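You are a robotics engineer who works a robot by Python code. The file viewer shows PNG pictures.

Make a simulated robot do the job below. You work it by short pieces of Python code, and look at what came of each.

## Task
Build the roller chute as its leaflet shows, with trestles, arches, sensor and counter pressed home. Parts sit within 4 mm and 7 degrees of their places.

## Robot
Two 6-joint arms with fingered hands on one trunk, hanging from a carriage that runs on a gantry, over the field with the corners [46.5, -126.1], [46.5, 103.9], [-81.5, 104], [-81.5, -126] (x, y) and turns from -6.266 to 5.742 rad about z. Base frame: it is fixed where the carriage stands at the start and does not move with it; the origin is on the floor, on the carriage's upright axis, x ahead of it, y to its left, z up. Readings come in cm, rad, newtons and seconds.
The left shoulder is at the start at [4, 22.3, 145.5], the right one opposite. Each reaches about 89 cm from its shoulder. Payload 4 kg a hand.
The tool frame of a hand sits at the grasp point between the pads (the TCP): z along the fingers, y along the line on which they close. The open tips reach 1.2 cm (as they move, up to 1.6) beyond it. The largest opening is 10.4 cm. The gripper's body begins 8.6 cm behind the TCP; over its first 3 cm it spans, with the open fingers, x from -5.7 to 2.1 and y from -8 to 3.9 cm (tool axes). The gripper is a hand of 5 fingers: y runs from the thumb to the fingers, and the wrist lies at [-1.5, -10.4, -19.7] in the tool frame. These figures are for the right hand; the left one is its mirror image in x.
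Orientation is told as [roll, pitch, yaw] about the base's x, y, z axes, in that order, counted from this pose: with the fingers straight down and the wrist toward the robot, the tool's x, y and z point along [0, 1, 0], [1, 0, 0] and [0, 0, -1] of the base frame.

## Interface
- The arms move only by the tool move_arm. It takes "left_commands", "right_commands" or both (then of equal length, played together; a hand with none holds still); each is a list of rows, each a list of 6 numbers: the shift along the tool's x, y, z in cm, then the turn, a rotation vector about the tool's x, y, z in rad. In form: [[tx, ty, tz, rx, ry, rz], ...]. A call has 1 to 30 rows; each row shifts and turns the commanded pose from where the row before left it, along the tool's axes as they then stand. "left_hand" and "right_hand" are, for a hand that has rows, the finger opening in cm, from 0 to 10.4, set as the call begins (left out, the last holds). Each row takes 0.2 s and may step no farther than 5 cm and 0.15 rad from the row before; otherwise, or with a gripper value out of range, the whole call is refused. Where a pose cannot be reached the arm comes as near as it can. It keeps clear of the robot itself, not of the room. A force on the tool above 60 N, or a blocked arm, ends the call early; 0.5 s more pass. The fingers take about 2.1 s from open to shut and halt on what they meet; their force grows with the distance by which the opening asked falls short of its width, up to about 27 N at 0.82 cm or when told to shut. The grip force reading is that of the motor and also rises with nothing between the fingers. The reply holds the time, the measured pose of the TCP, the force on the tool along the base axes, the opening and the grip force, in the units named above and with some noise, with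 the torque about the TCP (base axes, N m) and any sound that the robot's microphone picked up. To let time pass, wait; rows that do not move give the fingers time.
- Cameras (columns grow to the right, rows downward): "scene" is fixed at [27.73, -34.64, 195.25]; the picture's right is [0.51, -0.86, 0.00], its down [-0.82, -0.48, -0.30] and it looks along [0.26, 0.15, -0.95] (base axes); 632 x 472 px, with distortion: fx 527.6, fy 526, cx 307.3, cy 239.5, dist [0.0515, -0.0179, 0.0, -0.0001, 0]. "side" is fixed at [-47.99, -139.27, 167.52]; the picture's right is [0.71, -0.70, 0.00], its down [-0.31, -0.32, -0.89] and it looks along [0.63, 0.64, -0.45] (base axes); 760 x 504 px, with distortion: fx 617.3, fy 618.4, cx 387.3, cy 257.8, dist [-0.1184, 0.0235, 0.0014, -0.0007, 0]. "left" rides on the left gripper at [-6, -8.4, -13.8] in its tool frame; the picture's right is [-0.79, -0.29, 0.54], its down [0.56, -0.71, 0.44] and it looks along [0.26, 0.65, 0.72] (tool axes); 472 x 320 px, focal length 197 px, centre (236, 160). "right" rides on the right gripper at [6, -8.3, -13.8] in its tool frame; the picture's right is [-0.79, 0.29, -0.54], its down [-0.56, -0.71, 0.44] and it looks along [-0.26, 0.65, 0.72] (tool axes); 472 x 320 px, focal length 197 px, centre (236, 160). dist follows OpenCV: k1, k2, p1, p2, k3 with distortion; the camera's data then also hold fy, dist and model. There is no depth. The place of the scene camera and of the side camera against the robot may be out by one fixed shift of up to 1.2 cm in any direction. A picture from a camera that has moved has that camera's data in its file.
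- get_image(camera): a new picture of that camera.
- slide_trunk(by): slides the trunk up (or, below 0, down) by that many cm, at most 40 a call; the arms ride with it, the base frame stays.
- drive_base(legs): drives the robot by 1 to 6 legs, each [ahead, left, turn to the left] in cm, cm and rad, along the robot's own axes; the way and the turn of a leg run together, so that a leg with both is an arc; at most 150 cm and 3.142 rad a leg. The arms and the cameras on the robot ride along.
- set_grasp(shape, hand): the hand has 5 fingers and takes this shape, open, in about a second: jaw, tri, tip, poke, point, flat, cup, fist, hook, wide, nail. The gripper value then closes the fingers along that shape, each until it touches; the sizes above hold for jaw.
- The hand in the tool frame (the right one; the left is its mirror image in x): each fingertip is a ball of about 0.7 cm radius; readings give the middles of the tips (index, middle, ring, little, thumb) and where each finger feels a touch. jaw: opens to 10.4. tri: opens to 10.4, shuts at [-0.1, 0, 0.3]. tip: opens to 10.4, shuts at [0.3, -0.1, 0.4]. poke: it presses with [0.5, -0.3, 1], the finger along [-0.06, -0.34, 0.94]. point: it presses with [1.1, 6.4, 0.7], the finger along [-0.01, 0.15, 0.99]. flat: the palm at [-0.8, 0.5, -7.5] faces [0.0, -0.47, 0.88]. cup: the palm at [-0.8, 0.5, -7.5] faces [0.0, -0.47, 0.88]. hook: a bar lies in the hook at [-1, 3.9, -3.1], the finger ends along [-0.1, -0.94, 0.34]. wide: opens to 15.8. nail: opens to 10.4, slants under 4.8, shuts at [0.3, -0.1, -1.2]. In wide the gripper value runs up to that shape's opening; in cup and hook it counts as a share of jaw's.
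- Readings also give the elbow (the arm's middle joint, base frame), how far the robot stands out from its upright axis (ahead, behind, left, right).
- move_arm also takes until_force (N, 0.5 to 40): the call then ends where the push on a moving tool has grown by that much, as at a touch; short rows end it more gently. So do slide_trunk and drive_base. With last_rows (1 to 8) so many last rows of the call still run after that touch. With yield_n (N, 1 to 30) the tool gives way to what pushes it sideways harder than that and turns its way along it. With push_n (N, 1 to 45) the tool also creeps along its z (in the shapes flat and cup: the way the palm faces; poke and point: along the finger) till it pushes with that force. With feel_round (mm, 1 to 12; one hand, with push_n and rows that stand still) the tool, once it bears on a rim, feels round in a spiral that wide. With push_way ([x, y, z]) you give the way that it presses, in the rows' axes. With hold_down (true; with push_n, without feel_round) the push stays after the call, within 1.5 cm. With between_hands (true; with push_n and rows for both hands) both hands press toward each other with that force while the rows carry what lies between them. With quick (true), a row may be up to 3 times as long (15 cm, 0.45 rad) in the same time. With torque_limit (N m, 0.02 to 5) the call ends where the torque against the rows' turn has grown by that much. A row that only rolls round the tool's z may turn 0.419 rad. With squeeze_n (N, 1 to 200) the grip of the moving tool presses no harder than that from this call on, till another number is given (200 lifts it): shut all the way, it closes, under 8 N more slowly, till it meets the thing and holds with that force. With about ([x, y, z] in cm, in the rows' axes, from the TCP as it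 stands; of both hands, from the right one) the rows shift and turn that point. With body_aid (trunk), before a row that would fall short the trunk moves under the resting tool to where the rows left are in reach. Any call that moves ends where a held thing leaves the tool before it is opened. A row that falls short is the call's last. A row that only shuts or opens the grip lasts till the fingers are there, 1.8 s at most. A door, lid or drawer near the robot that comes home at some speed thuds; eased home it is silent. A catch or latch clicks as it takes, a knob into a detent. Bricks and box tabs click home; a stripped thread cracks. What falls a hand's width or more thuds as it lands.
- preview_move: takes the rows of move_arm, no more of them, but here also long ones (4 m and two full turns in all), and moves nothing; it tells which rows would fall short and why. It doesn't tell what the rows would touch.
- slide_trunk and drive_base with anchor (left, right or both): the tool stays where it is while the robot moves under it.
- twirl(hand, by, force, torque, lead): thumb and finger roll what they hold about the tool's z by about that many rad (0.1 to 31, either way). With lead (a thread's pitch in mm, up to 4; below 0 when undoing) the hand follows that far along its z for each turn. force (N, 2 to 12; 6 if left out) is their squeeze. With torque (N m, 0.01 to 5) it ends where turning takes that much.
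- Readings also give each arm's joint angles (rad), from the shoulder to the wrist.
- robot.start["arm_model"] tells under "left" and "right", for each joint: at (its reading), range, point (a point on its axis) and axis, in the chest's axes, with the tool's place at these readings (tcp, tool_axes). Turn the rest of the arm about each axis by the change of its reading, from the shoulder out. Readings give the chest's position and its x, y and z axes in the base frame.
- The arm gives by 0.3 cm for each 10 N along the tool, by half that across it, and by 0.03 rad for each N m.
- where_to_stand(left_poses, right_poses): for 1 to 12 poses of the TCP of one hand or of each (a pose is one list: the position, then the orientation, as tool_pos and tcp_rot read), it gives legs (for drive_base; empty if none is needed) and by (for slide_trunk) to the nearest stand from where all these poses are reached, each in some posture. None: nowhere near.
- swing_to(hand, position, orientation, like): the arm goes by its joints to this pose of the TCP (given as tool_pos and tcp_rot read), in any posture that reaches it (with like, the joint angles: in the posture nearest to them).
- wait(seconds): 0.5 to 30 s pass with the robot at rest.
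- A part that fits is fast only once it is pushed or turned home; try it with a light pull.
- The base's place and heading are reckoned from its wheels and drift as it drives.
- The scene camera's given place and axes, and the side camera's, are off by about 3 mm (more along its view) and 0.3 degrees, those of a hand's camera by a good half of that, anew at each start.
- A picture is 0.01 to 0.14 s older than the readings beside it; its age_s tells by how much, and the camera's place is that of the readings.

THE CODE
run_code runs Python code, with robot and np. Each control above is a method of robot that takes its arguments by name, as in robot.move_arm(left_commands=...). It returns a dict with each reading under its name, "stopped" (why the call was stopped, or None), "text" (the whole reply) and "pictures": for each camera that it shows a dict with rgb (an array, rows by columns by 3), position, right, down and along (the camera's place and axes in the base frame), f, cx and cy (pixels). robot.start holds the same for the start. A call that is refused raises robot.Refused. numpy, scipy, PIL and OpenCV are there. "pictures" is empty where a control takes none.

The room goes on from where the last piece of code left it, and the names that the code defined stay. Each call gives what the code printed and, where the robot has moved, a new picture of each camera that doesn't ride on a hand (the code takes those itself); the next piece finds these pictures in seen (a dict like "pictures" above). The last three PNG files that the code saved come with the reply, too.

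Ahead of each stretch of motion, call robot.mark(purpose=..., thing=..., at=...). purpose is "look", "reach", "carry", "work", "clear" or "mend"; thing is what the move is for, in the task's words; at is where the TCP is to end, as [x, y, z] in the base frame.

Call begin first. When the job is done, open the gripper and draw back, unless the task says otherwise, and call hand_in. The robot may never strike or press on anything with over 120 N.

Request:
begin()

```text
The code runs in /workdir/runs/start0.
t: 0.0
left_tool_pos: [59.14, 42.39, 102.8]
left_tcp_rot: [0.001, 0.0, 0.001]
left_contact_force: [0.3, -0.3, -0.5]
left_torque: [-0.01, 0.02, 0.01]
left_width: 10.37
left_finger_force: 0.0
left_shape: jaw
left_fingertips: [[-1.09, 5.84, 0.36], [1.01, 5.92, 0.35], [3.13, 5.9, -0.08], [5.49, 5.53, -1.82], [-0.02, -5.89, 0.19]]
left_joint angles: [0.377, 0.387, 0.0, 1.459, 0.401, -1.199, -0.044]
left_elbow: [18.68, 35.22, 116.89]
right_tool_pos: [31.86, -38.63, 102.8]
right_tcp_rot: [0.002, 0.001, 0.001]
right_contact_force: [0.6, -0.6, -0.2]
right_torque: [-0.04, 0.0, -0.03]
right_width: 10.37
right_finger_force: 0.2
right_shape: jaw
right_fingertips: [[1.06, 5.84, 0.32], [-0.97, 5.85, 0.37], [-3.14, 5.9, -0.08], [-5.51, 5.59, -1.84], [0.04, -5.93, 0.2]]
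right_joint angles: [-0.84, 1.087, 0.0, 2.286, 0.11, -0.757, 1.005]
right_elbow: [-5.68, -52.66, 132.32]
trunk travel left (down, up): [-78.8, 1.2]
robot x, y, heading: [-0.17, 0.24, 0.002]
stands out: [66.8, 13.3, 48.8, 60.9]
chest position: [-0.14, 0.01, 145.45]
chest axes: [[1.0, 0.0, 0.0], [0.0, 1.0, 0.0], [0.0, 0.0, 1.0]]
at 0 s; pictures: scene, side
```

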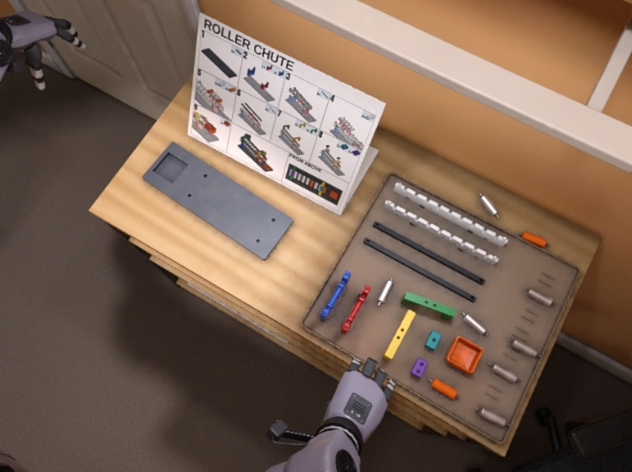

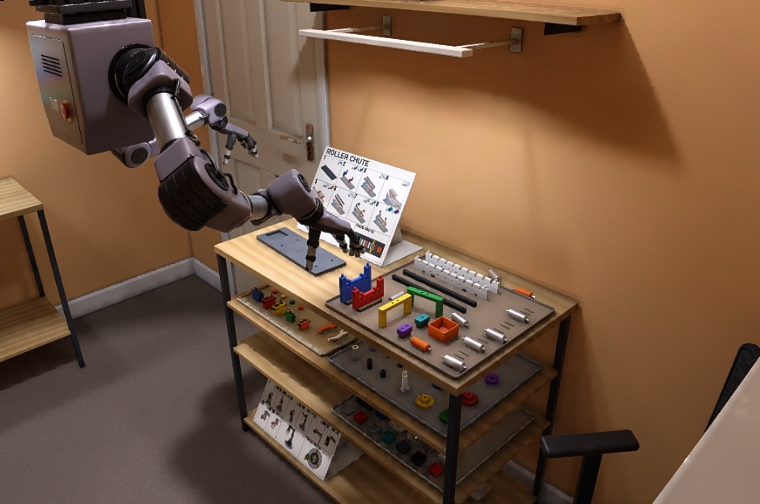

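```python
from PIL import Image
import cv2, json
print(robot.start.keys())
print(robot.start['arm_model'])
P={}
for c in ['scene','side','left','right']:
    r=robot.get_image(camera=c)
    P[c]=r['pictures'][c]
    print(c,{k:v for k,v in P[c].items() if k!='rgb'})
def crop(p,box,s,name):
    im=Image.fromarray(p['rgb'] if isinstance(p,dict) else p).crop(box)
    im=im.resize((int(im.width*s),int(im.height*s)),Image.BICUBIC); im.save(name)
crop(P['scene'],(180,5,395,220),6,'leaf.png')
crop(P['left'],(0,0,472,320),2,'l.png')
crop(P['right'],(0,0,472,320),2,'r.png')
```

```text
dict_keys(['stopped', 'text', 't', 'left_tool_pos', 'left_tcp_rot', 'left_contact_force', 'left_torque', 'left_width', 'left_finger_force', 'left_shape', 'left_fingertips', 'left_joint angles', 'left_elbow', 'right_tool_pos', 'right_tcp_rot', 'right_contact_force', 'right_torque', 'right_width', 'right_finger_force', 'right_shape', 'right_fingertips', 'right_joint angles', 'right_elbow', 'trunk travel left (down, up)', 'robot x, y, heading', 'stands out', 'chest position', 'chest axes', 'pictures', 'arm_model'])
{'left': {'at': [0.37786, 0.38729, 0.0, 1.4591, 0.40073, -1.19887, -0.04346], 'range': [[-1.15192, 2.96706], [-0.40143, 2.56563], [0.0, 0.0], [0.03491, 2.51327], [-2.86234, 2.86234], [-2.00713, 2.00713], [-3.00197, 3.00197]], 'point': [[4.0, 15.24, 0.0], [4.0, 22.3, 0.0], [7.53, 26.2, -8.88], [18.57, 35.3, -28.5], [28.79, 36.85, -28.54], [48.76, 43.98, -23.02], [52.07, 43.99, -27.41]], 'axis': [[0.0, -1.0, 0.0], [0.9295, 0.0, 0.3689], [0.0, 0.0, 0.0], [0.1393, -0.9259, -0.3511], [-0.9617, -0.0421, -0.2707], [0.0363, -0.999, 0.0265], [-0.6025, -0.0007, 0.7981]], 'slides': [False, False, False, False, False, False, False], 'tcp': [59.22, 42.49, -42.73], 'tool_axes': [[-0.0016, 1.0, -0.0003],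 [1.0, 0.0016, 0.0008], [0.0008, -0.0003, -1.0]]}, 'right': {'at': [-0.8395, 1.08664, 0.0, 2.28603, 0.1103, -0.758, 1.00496], 'range': [[-1.15192, 2.96706], [-0.40143, 2.56563], [0.0, 0.0], [0.03491, 2.51327], [-2.86234, 2.86234], [-2.00713, 2.00713], [-3.00197, 3.00197]], 'point': [[4.0, -15.23, 0.0], [4.0, -22.3, 0.0], [0.42, -31.44, -3.21], [-5.9, -52.76, -12.95], [1.86, -49.04, -18.68], [21.44, -40.21, -23.02], [24.75, -40.21, -27.41]], 'axis': [[0.0, -1.0, 0.0], [-0.6678, 0.0, 0.7443], [0.0, 0.0, 0.0], [0.6588, -0.4654, 0.5911], [0.7314, 0.5804, -0.3581], [0.6742, -0.5362, 0.5079], [0.6018, 0.0002, -0.7987]], 'slides': [False, False, False, False, False, False, False], 'tcp': [31.89, -38.7, -42.74], 'tool_axes': [[-0.0001, 1.0, 0.0002], [1.0, 0.0001, -0.0001], [-0.0001, 0.0002, -1.0]]}}
scene {'position': array([ 27.73, -34.64, 195.25]), 'right': array([ 0.5068, -0.8621,  0.    ]), 'down': array([-0.8232, -0.4839, -0.2968]), 'along': array([ 0.2559,  0.1504, -0.9549]), 'f': 527.6, 'cx': 307.3, 'cy': 239.5, 'fy': 526.0, 'dist': array([ 0.0515, -0.0179,  0.    , -0.0001,  0.    ]), 'model': 'radial', 'age_s': 0.083}
side {'position': array([ -47.99, -139.27,  167.52]), 'right': array([ 0.7125, -0.7017,  0.    ]), 'down': array([-0.3134, -0.3182, -0.8948]), 'along': array([ 0.6279,  0.6375, -0.4466]), 'f': 617.3, 'cx': 387.3, 'cy': 257.8, 'fy': 618.4, 'dist': array([-0.1184,  0.0235,  0.0014, -0.0007,  0.    ]), 'model': 'radial', 'age_s': 0.107}
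left {'position': array([ 50.91,  36.43, 116.68]), 'right': array([-0.287 , -0.7901, -0.5418]), 'down': array([-0.7072,  0.5562, -0.4366]), 'along': array([ 0.6462,  0.2578, -0.7182]), 'f': 197.3, 'cx': 236.0, 'cy': 160.0, 'age_s': 0.113}
right {'position': array([ 23.48, -32.56, 116.57]), 'right': array([ 0.2885, -0.7888,  0.5427]), 'down': array([-0.7069, -0.5578, -0.435 ]), 'along': array([ 0.6458, -0.2582, -0.7185]), 'f': 197.3, 'cx': 236.0, 'cy': 160.0, 'age_s': 0.113}
at 0 s; pictures: leaf.png, l.png, r.png
```

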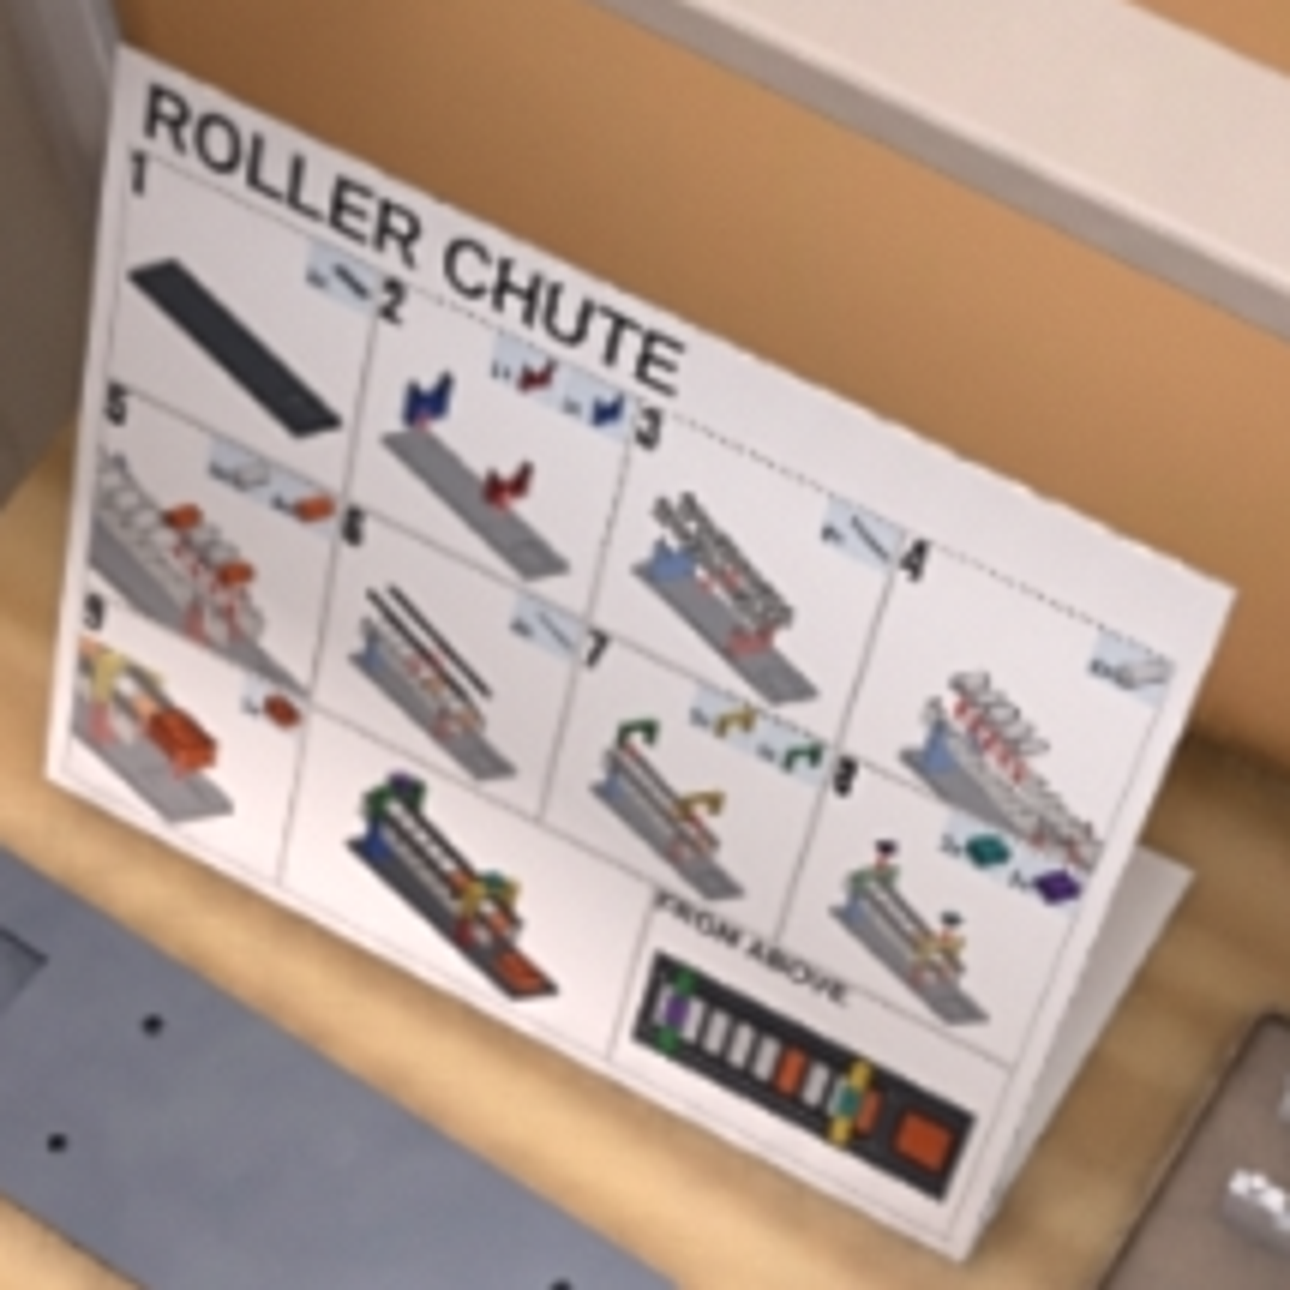

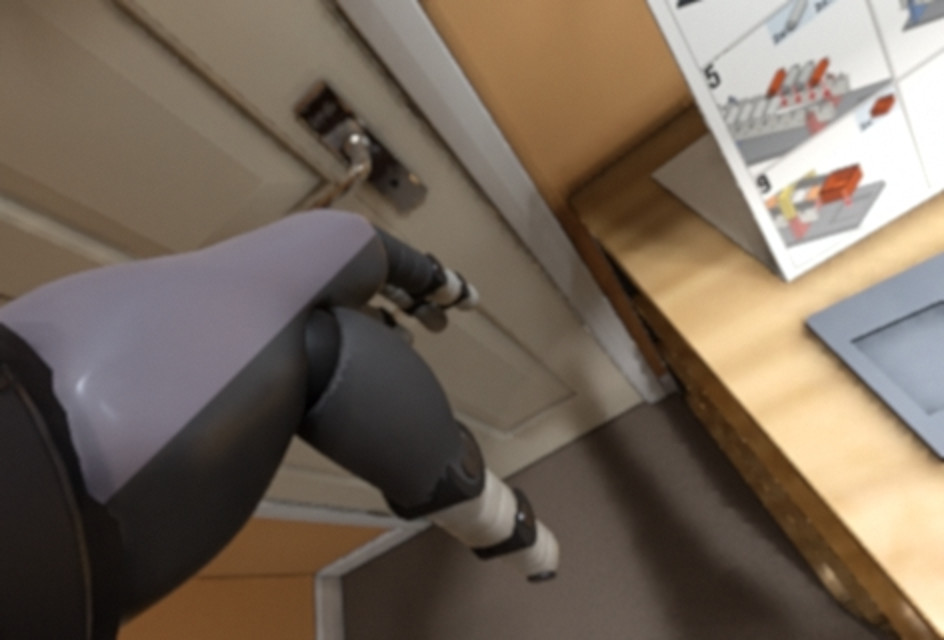

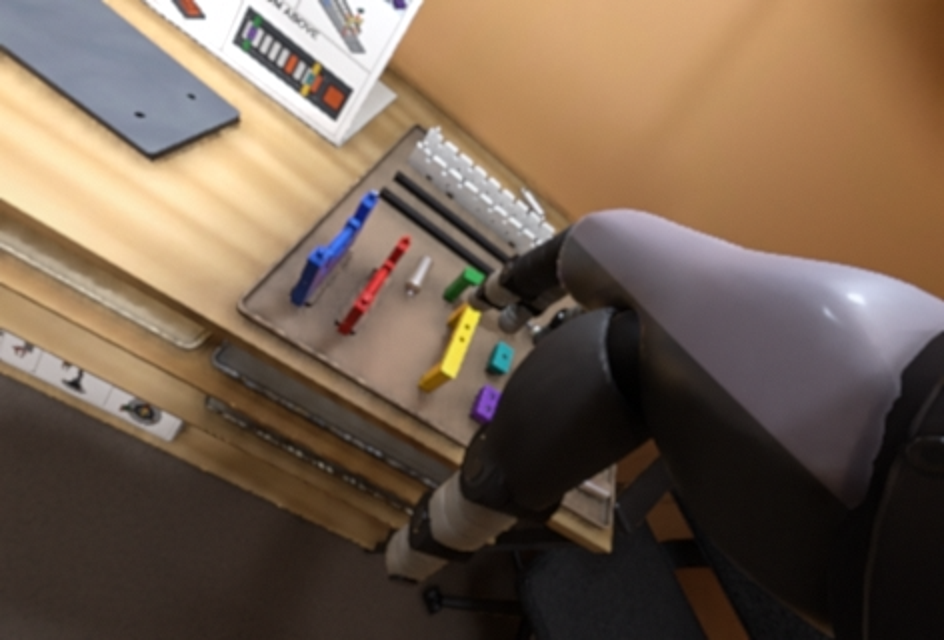

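```python
def avg(c,n=12):
    ims=[];p=None
    for i in range(n):
        p=robot.get_image(camera=c)['pictures'][c]
        ims.append(p['rgb'].astype(np.float32))
    q=dict(p); q['f32']=np.mean(ims,0); q['rgb']=np.clip(q['f32']+.5,0,255).astype(np.uint8)
    return q
S0=avg('scene',16); D0=avg('side',16); R0=avg('right',8); L0=avg('left',8)
def crop(p,box,s,name,sharp=0.0):
    a=p['f32'] if (isinstance(p,dict) and 'f32' in p) else (p['rgb'] if isinstance(p,dict) else p).astype(np.float32)
    if sharp>0:
        a=a+sharp*(a-cv2.GaussianBlur(a,(0,0),1.0))
    a=a[box[1]:box[3],box[0]:box[2]]
    a=cv2.resize(a,None,fx=s,fy=s,interpolation=cv2.INTER_CUBIC)
    Image.fromarray(np.clip(a,0,255).astype(np.uint8)).save(name)
crop(S0,(295,165,600,455),5,'a.png',0.8)
crop(D0,(320,240,570,390),6,'b.png',0.8)
crop(D0,(240,135,430,290),7,'c.png',0.8)
```

```text
at 0 s; pictures: a.png, b.png, c.png
```

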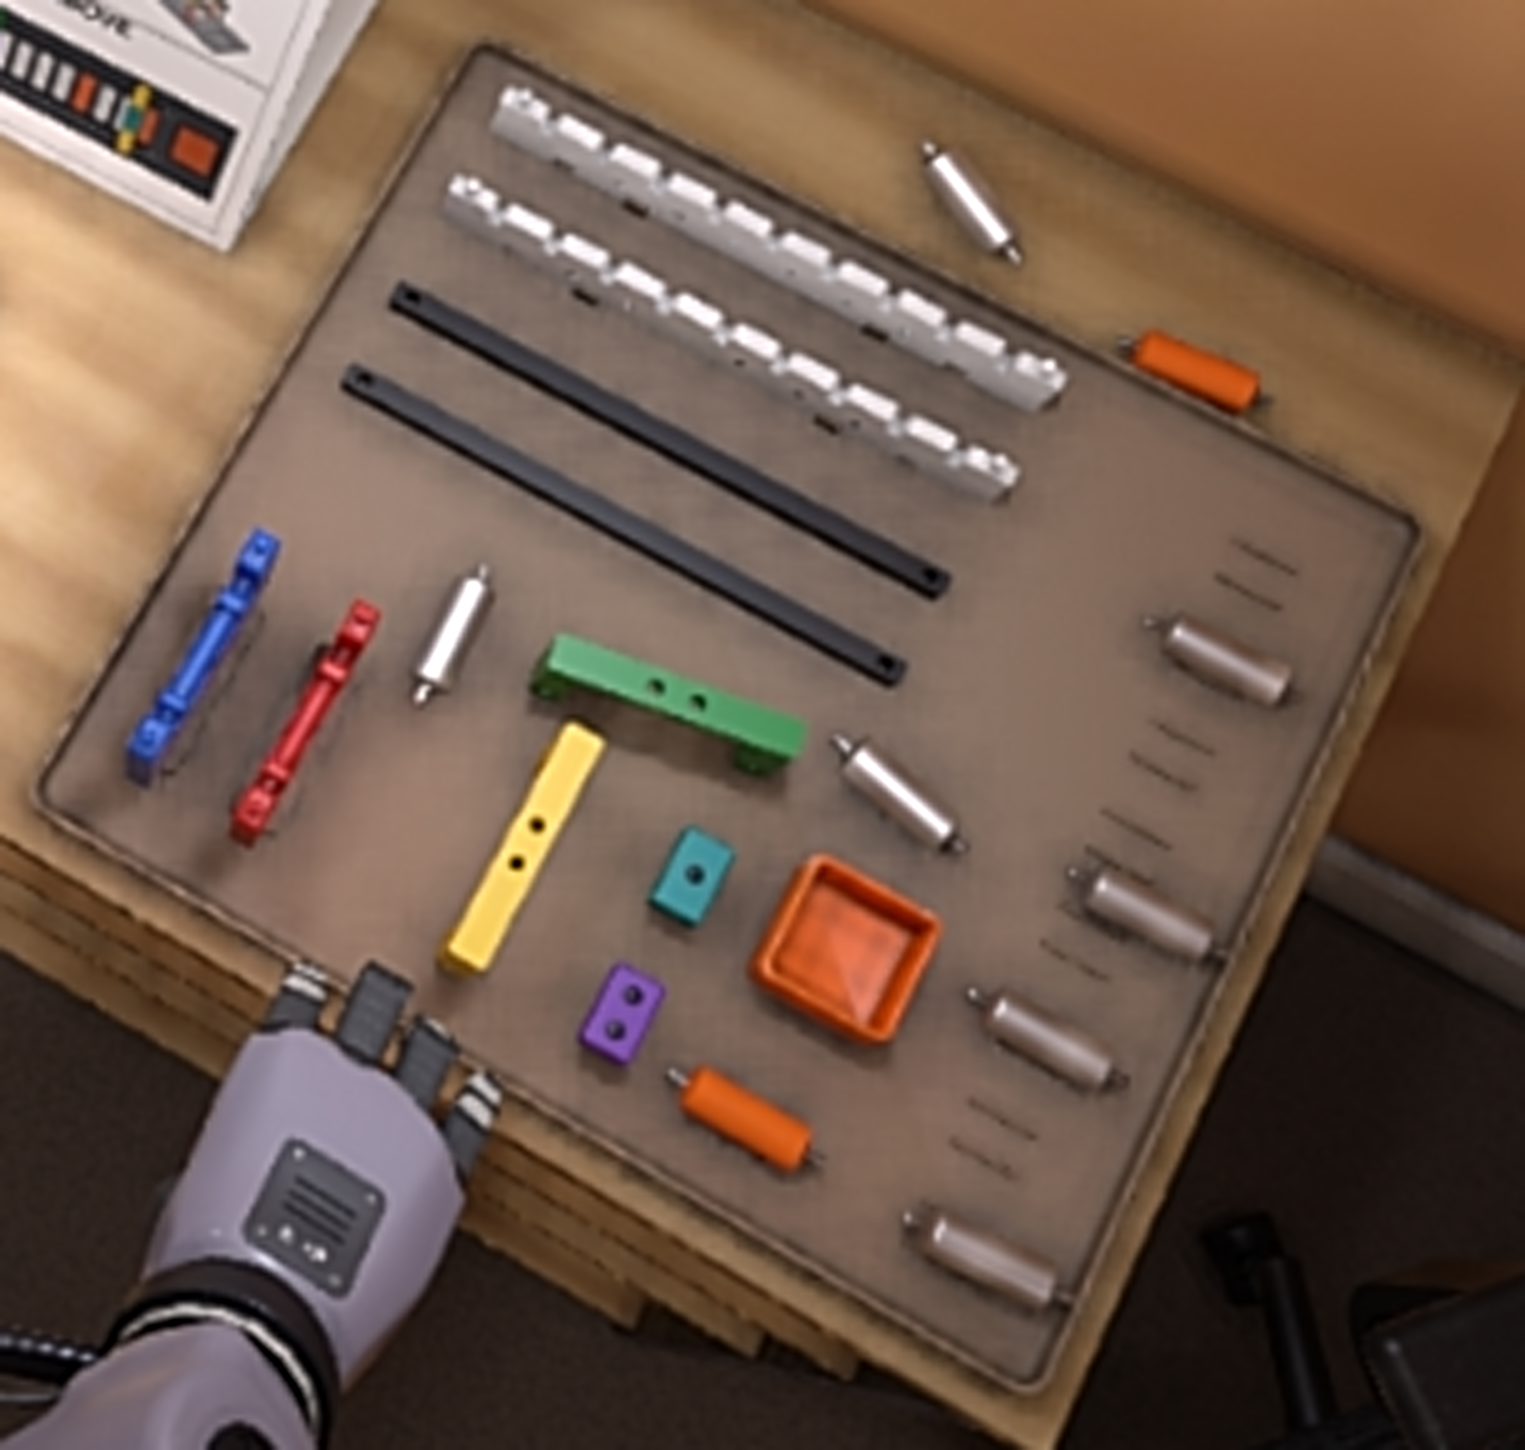

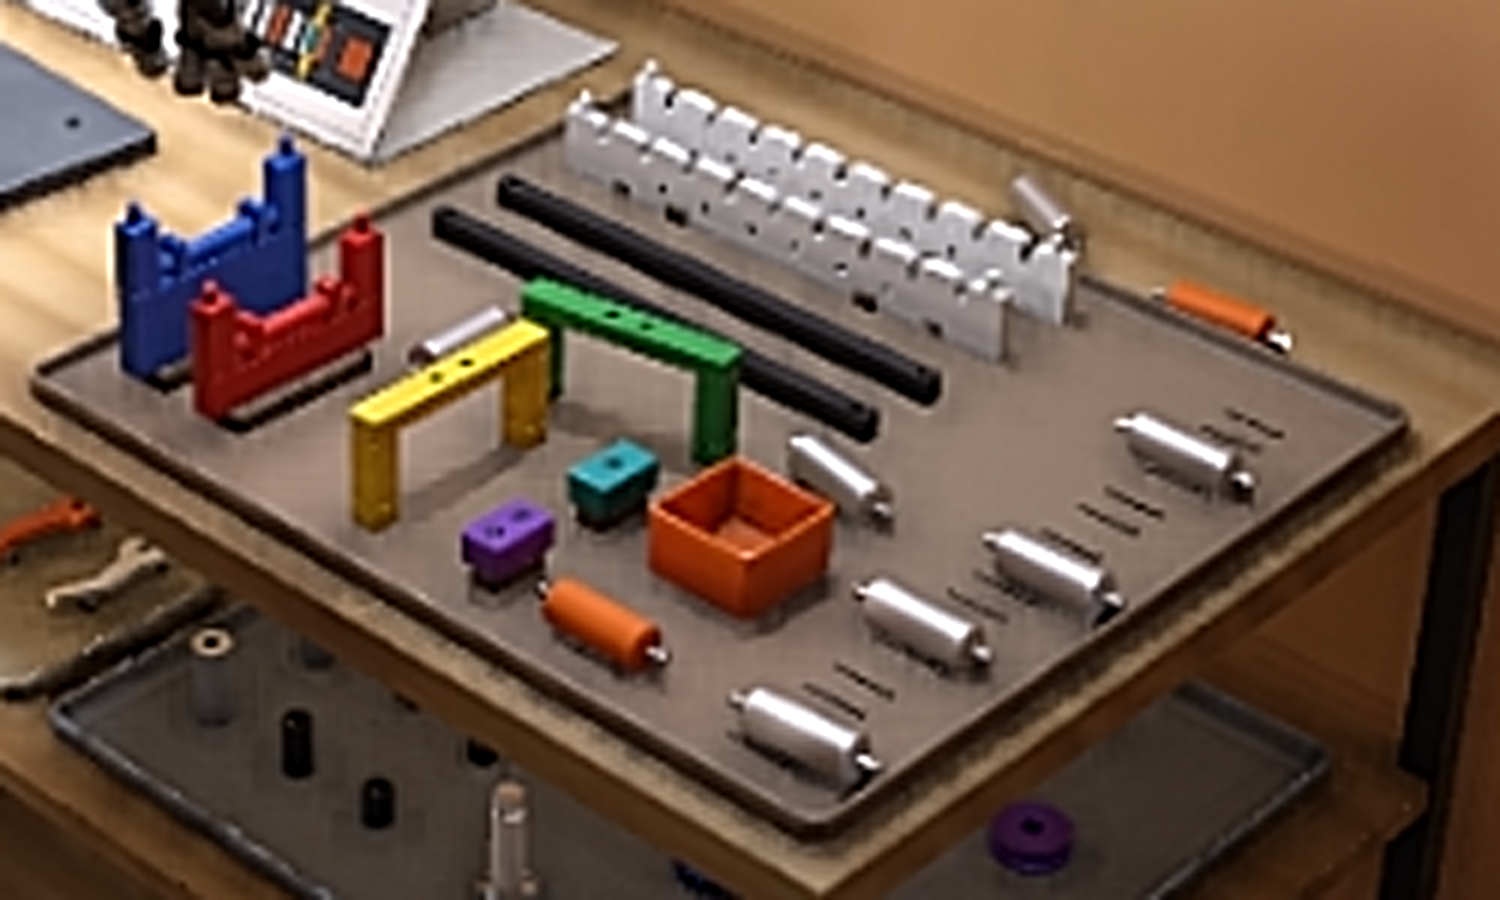

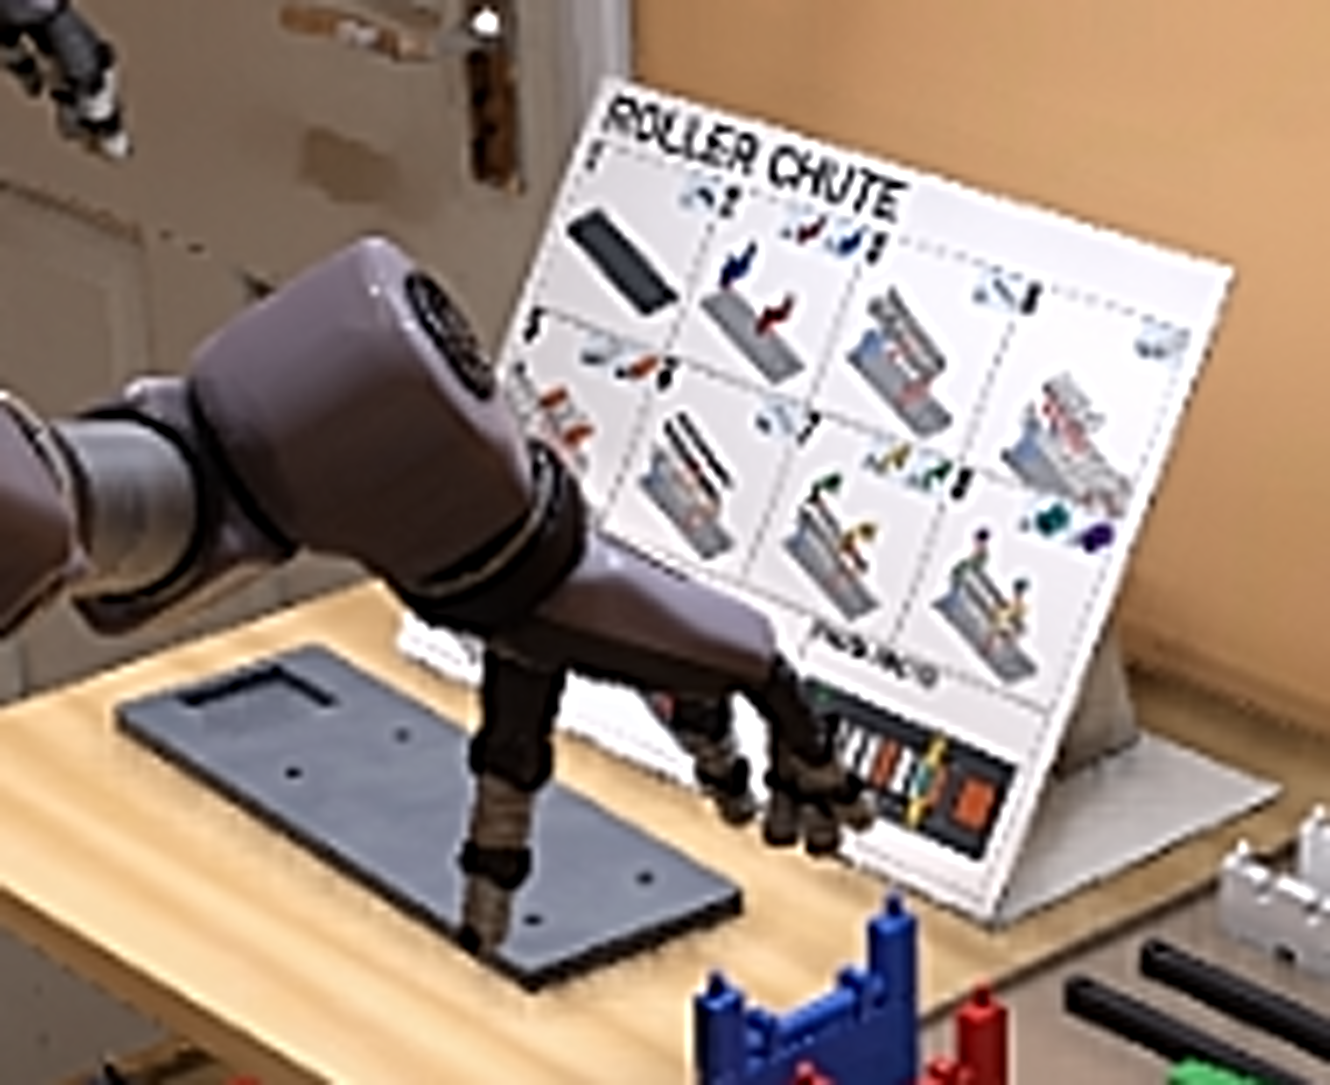

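```python
from scipy.spatial.transform import Rotation as Rot
from scipy.optimize import least_squares
def camR(p):
    R=np.array([p['right'],p['down'],p['along']],float)
    u,s,vt=np.linalg.svd(R); return u@vt
def proj(p,X):
    X=np.atleast_2d(np.array(X,float)); R=camR(p)
    c=(X-np.array(p['position']))@R.T
    x=c[:,0]/c[:,2]; y=c[:,1]/c[:,2]
    if 'dist' in p:
        k1,k2,p1,p2,k3=p['dist']; r2=x*x+y*y; k=1+k1*r2+k2*r2**2+k3*r2**3
        x,y=x*k+2*p1*x*y+p2*(r2+2*x*x), y*k+p1*(r2+2*y*y)+2*p2*x*y
    return np.stack([p['f']*x+p['cx'],p.get('fy',p['f'])*y+p['cy']],1)
def ray(p,uv):
    K=np.array([[p['f'],0,p['cx']],[0,p.get('fy',p['f']),p['cy']],[0,0,1.]])
    n=cv2.undistortPoints(np.array(uv,float).reshape(-1,1,2),K,np.array(p.get('dist',np.zeros(5)),float)).reshape(-1,2)
    d=np.c_[n,np.ones(len(n))]@camR(p); return d/np.linalg.norm(d,axis=1)[:,None]
def atz(p,uv,z):
    d=ray(p,uv); o=np.array(p['position']); X=o+d*((z-o[2])/d[:,2])[:,None]
    return X[0] if np.ndim(uv)==1 else X
def tri(obs):
    A=np.zeros((3,3));b=np.zeros(3)
    for p,uv in obs:
        d=ray(p,uv)[0]; M=np.eye(3)-np.outer(d,d); A+=M; b+=M@np.array(p['position'])
    X=np.linalg.solve(A,b)
    return X,[np.round(proj(p,X)[0]-uv,1).tolist() for p,uv in obs]
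np.set_printoptions(precision=2,suppress=True,linewidth=160)
def un(box,s,u,v): return np.array([box[0]+(u+.5)/s-.5,box[1]+(v+.5)/s-.5])
A=lambda u,v: un((295,165),5,u,v); B=lambda u,v: un((320,240),6,u,v); C=lambda u,v: un((240,135),7,u,v); LF=lambda u,v: un((180,5),6,u,v)
for n,a,b in [('tray c1',A(38,795),B(32,380)),('tray c2',A(1030,1388),B(815,830)),('tray c3',A(1418,525),B(1408,415)),
  ('yel h1',A(517,862),B(435,377)),('yel h2',A(537,824),B(465,362)),('gr h1',A(656,686),B(612,314)),('gr h2',A(698,701),B(647,325)),
  ('teal',A(695,875),B(615,463)),('pur1',A(614,1030),B(495,531)),('pur2',A(633,996),B(520,515)),
  ('blue p1',A(147,738),B(133,207)),('blue p2',A(260,547),B(285,142)),('red p1',A(253,808),B(208,287)),('red p2',A(362,617),B(362,218)),
  ('leaf TL',LF(120,43),C(608,75)),('leaf TR',LF(1237,592),C(1236,268)),('leaf BR',LF(962,1262),C(993,922)),
  ('hole',LF(152,1023),C(402,735)),('hole',LF(57,1142),C(293,772)),('table corner',A(1050,1455),B(822,893))]:
    print(n,*tri([(S0,a),(D0,b)]))
src=np.float32([LF(120,43),LF(1237,592),LF(962,1262),LF(46,776)])
W,H=1680,1200
Hm=cv2.getPerspectiveTransform(np.float32([[0,0],[W,0],[W,H],[0,H]]),src)
a=S0['f32']; a=a+1.0*(a-cv2.GaussianBlur(a,(0,0),1.0))
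Image.fromarray(np.clip(cv2.warpPerspective(a,Hm,(W,H),flags=cv2.INTER_CUBIC|cv2.WARP_INVERSE_MAP),0,255).astype(np.uint8)).save('a.png')
crop(R0,(90,0,290,220),6,'b.png',1.0)
crop(S0,(130,130,310,270),7,'c.png',1.0)
```

```text
tray c1 [ 40.98 -25.3   82.26] [[-1.2, 0.5], [1.0, -0.1]]
tray c2 [ 40.89 -71.06  82.23] [[-1.1, 0.4], [1.0, -0.3]]
tray c3 [ 81.71 -71.01  82.72] [[-0.2, 0.1], [0.1, -0.1]]
yel h1 [ 47.97 -43.81  87.35] [[-0.8, 0.3], [0.6, -0.1]]
yel h2 [ 49.75 -43.81  87.35] [[-0.7, 0.3], [0.6, -0.1]]
gr h1 [ 57.27 -45.41  87.35] [[-0.7, 0.3], [0.6, -0.2]]
gr h2 [ 57.58 -47.17  87.39] [[-0.6, 0.3], [0.5, -0.2]]
teal [ 51.83 -50.65  84.41] [[-0.5, 0.2], [0.4, -0.1]]
pur1 [ 44.59 -50.6   84.29] [[-0.5, 0.2], [0.4, -0.1]]
pur2 [ 46.13 -50.62  84.39] [[-0.7, 0.3], [0.6, -0.1]]
blue p1 [ 44.2  -28.7   91.14] [[-0.4, 0.2], [0.3, -0.0]]
blue p2 [ 53.26 -28.76  91.13] [[-0.4, 0.2], [0.4, -0.1]]
red p1 [ 44.2  -33.62  89.1 ] [[-0.6, 0.3], [0.5, -0.1]]
red p2 [ 53.32 -33.69  89.08] [[-0.4, 0.1], [0.3, -0.1]]
leaf TL [ 80.98  21.31 108.17] [[-0.0, 0.0], [0.0, -0.0]]
leaf TR [ 81.64 -19.97 108.04] [[-0.1, 0.1], [0.1, -0.0]]
leaf BR [ 66.84 -20.22  82.12] [[-0.2, 0.1], [0.1, -0.0]]
hole [59.18 11.39 83.06] [[-0.5, 0.2], [0.4, -0.0]]
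hole [53.25 11.78 83.  ] [[-0.5, 0.2], [0.4, -0.0]]
table corner [ 39.1  -72.99  81.37] [[-1.2, 0.4], [1.1, -0.3]]
at 0 s; pictures: a.png, b.png, c.png
```

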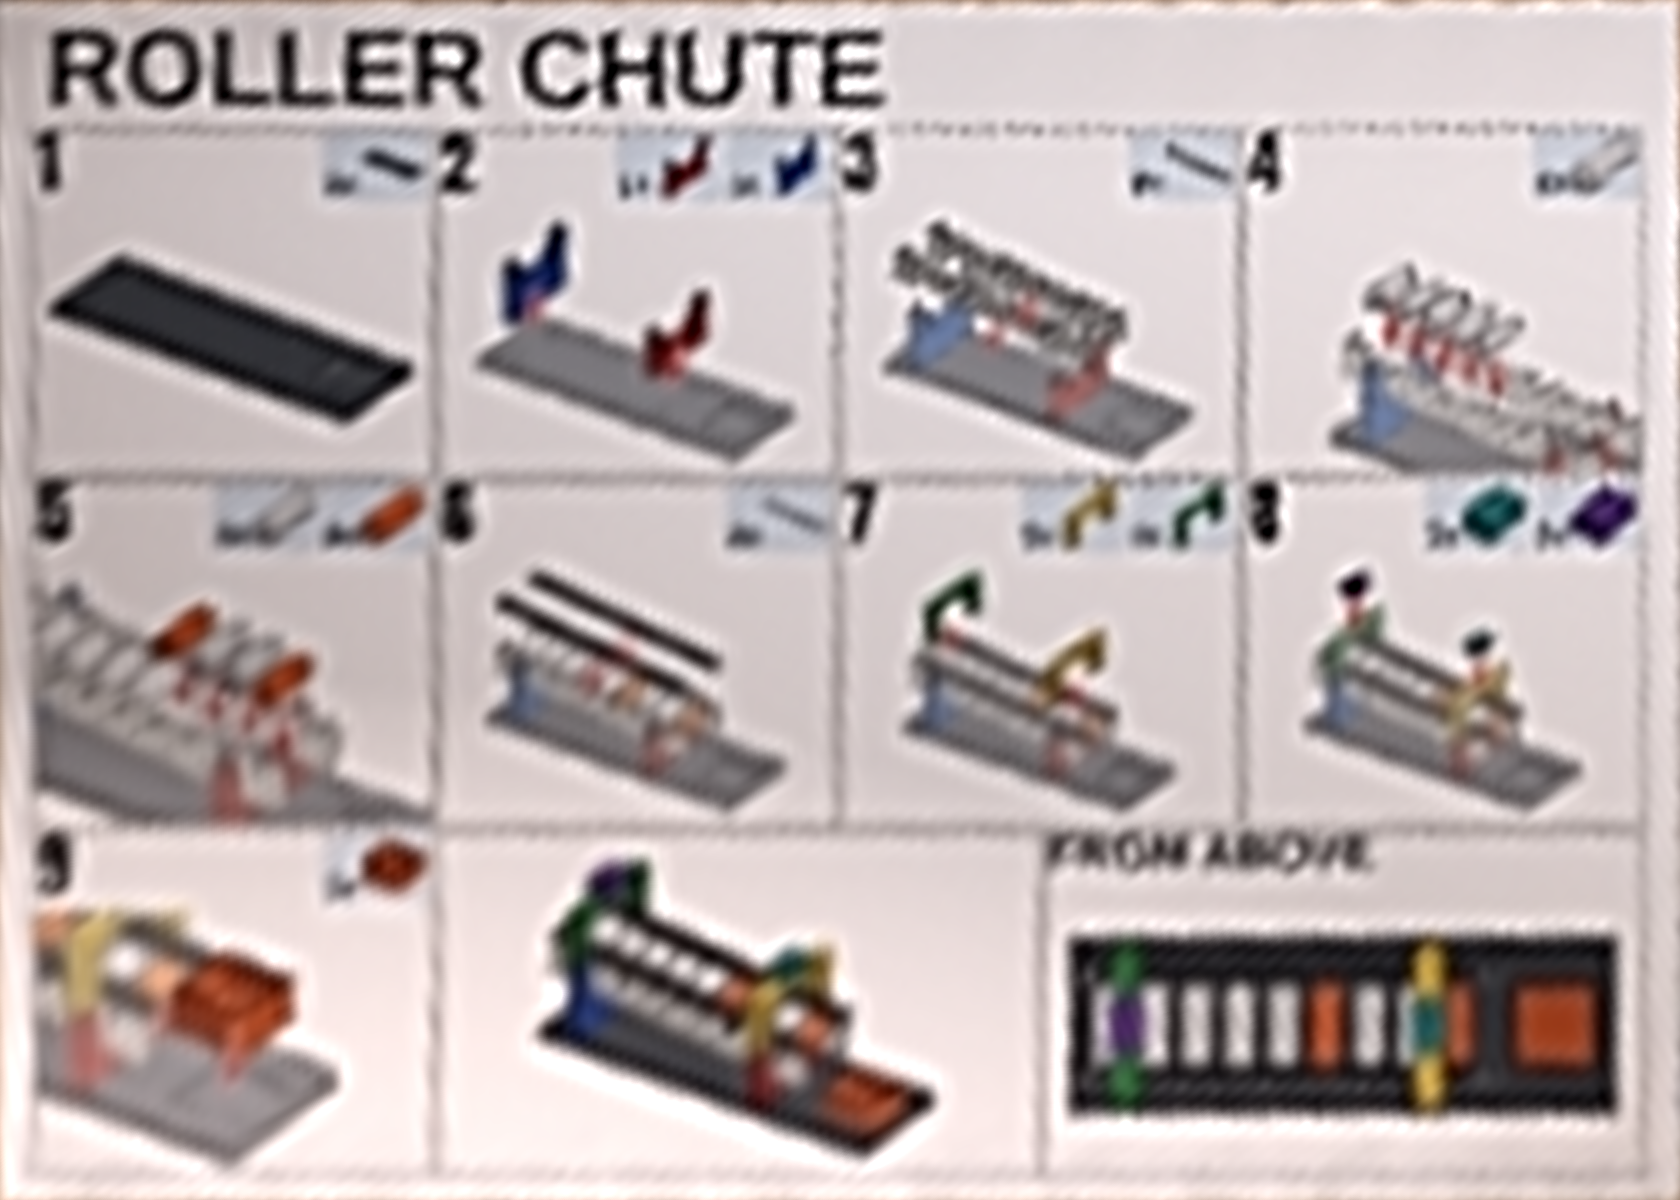

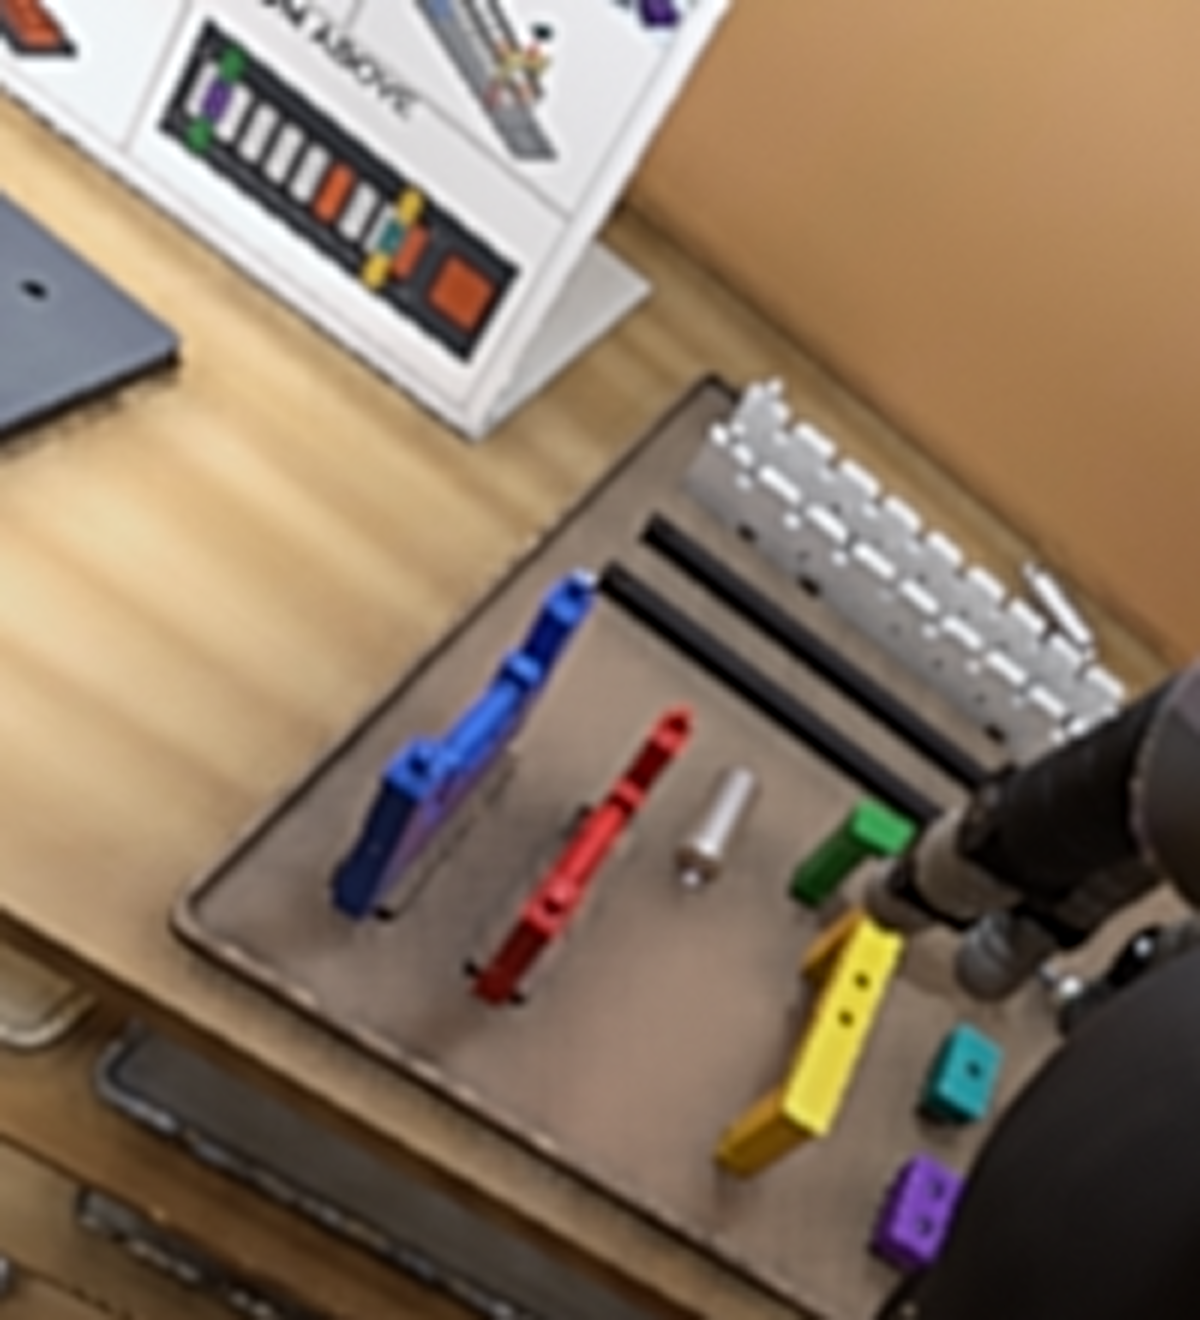

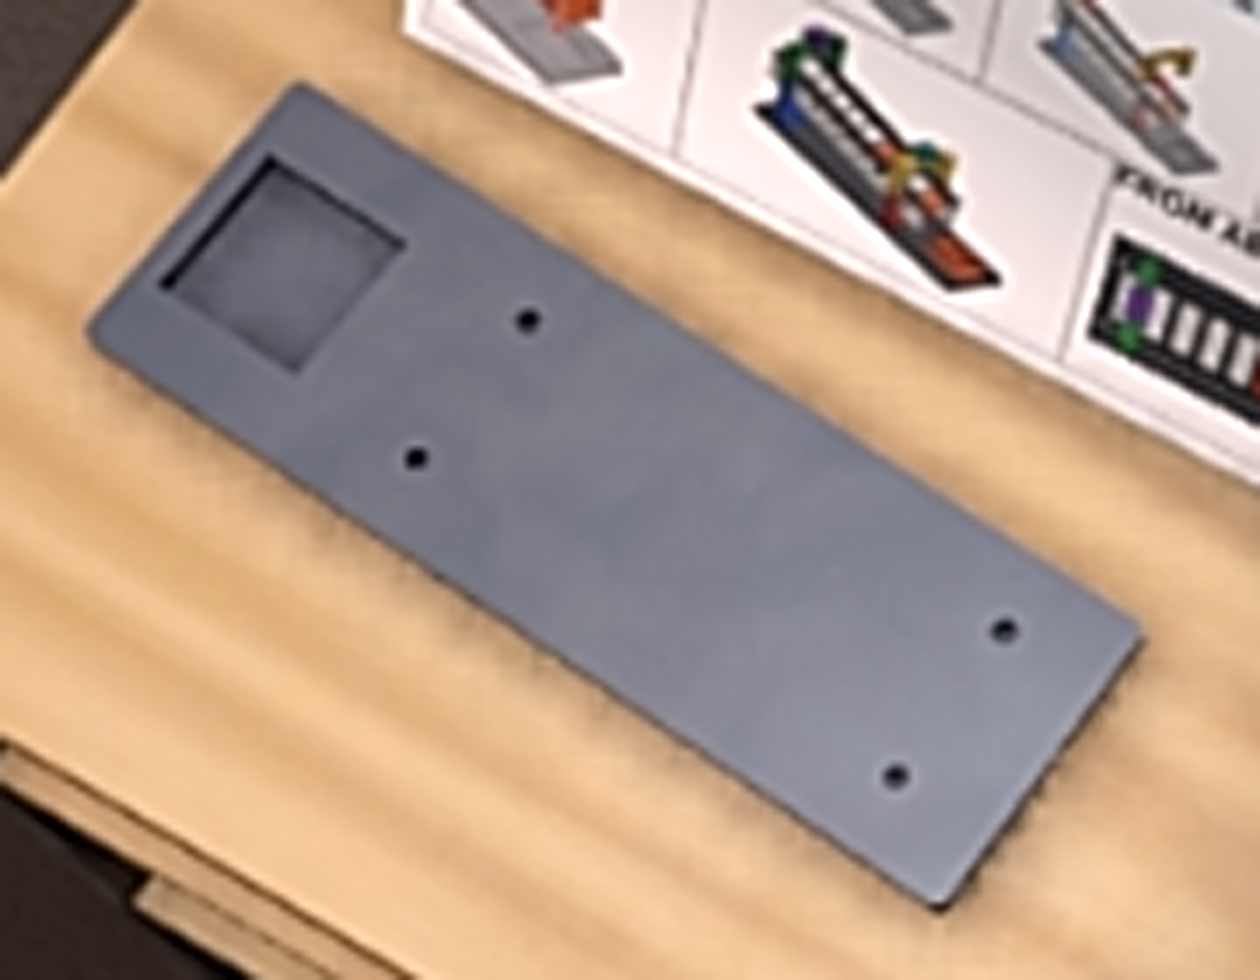

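```python
from PIL import ImageDraw
def ortho(p,O,U,V,ur,vr,ppc=50,sharp=0.8,grid=1,gamma=1.0,marks=None,lab=True):
    # picture of the plane O+u*U+v*V ; u to the right, v up
    O,U,V=[np.array(t,float) for t in (O,U,V)]
    us=np.arange(ur[0],ur[1],np.sign(ur[1]-ur[0])/ppc); vs=np.arange(vr[1],vr[0],-np.sign(vr[1]-vr[0])/ppc)
    uu,vv=np.meshgrid(us,vs)
    X=O+uu.reshape(-1,1)*U+vv.reshape(-1,1)*V
    uv=proj(p,X).astype(np.float32).reshape(len(vs),len(us),2)
    a=p['f32'] if 'f32' in p else p['rgb'].astype(np.float32)
    if sharp>0: a=a+sharp*(a-cv2.GaussianBlur(a,(0,0),1.0))
    o=np.clip(cv2.remap(a,uv[...,0],uv[...,1],cv2.INTER_CUBIC),0,255)
    o=(255*(o/255)**gamma).astype(np.uint8)
    im=Image.fromarray(o); d=ImageDraw.Draw(im)
    px=lambda u,v:(abs(u-ur[0])*ppc,abs(vr[1]-v)*ppc)
    if grid:
        gu=np.arange(np.ceil(min(ur)/grid)*grid,max(ur),grid); gv=np.arange(np.ceil(min(vr)/grid)*grid,max(vr),grid)
        for u in gu:
            if lab: d.text((px(u,0)[0]-6,1),'%g'%round(u,2),fill=(255,255,0))
            for v in gv:
                x,y=px(u,v); d.line([x-2,y,x+2,y],fill=(0,255,255)); d.line([x,y-2,x,y+2],fill=(0,255,255))
        if lab:
            for v in gv: d.text((1,px(0,v)[1]-5),'%g'%round(v,2),fill=(255,255,0))
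    if marks is not None:
        for u,v in marks:
            x,y=px(u,v); d.ellipse([x-4,y-4,x+4,y+4],outline=(255,0,255))
    return im
def top(p,z,xr,yr,**k):  # x up, y to the left
    return ortho(p,[0,0,z],[0,1,0],[1,0,0],(yr[1],yr[0]),xr,**k)
def stack(ims,name,horiz=False):
    if horiz:
        W=sum(i.width for i in ims);H=max(i.height for i in ims)
    else:
        W=max(i.width for i in ims);H=sum(i.height for i in ims)
    o=Image.new('RGB',(W,H));t=0
    for i in ims:
        o.paste(i,(t,0) if horiz else (0,t)); t+=i.width if horiz else i.height
    o.save(name)
stack([ortho(D0,[0,-29.4,0],[1,0,0],[0,0,1],(42,56),(81,93),ppc=55),ortho(D0,[0,-34.3,0],[1,0,0],[0,0,1],(42,56),(81,93),ppc=55)],'a.png',True)
for n,a,b in [('r1 pinL',A(467,181),B(585,98)),('r1 pinR',A(1002,461),B(993,279)),('r2 pinL',A(519,93),B(651,66)),('r2 pinR',A(1052,366),B(1061,243)),
   ('s1 L',A(363,378),B(447,214)),('s1 R',A(886,662),B(857,410)),('s2 L',A(411,296),B(513,181)),('s2 R',A(931,575),B(921,372))]:
    print(n,*tri([(S0,a),(D0,b)]))
stack([top(S0,85.3,(70,82),(-57,-26),ppc=48),top(S0,82.8,(60,72),(-57,-26),ppc=48,gamma=0.7)],'b.png')
stack([ortho(D0,[73.3,0,0],[0,1,0],[0,0,1],(-26,-57),(80,88),ppc=48),ortho(R0,[73.3,0,0],[0,1,0],[0,0,1],(-26,-57),(80,88),ppc=48),ortho(S0,[73.3,0,0],[0,1,0],[0,0,1],(-26,-57),(80,88),ppc=48)],'c.png')
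```

```text
r1 pinL [ 73.8  -28.27  86.03] [[-0.1, 0.0], [0.1, -0.0]]
r1 pinR [ 73.8  -53.79  85.98] [[-0.9, 0.4], [0.7, -0.3]]
r2 pinL [ 78.66 -28.3   86.15] [[-0.1, 0.0], [0.1, -0.0]]
r2 pinR [ 78.82 -53.88  85.94] [[-0.8, 0.3], [0.6, -0.3]]
s1 L [ 64.19 -28.43  83.23] [[-0.8, 0.3], [0.6, -0.2]]
s1 R [ 64.33 -53.78  83.08] [[-0.9, 0.3], [0.7, -0.2]]
s2 L [ 68.65 -28.48  83.39] [[-0.6, 0.3], [0.5, -0.1]]
s2 R [ 68.77 -53.81  83.18] [[-0.8, 0.3], [0.6, -0.2]]
at 0 s; pictures: a.png, b.png, c.png
```

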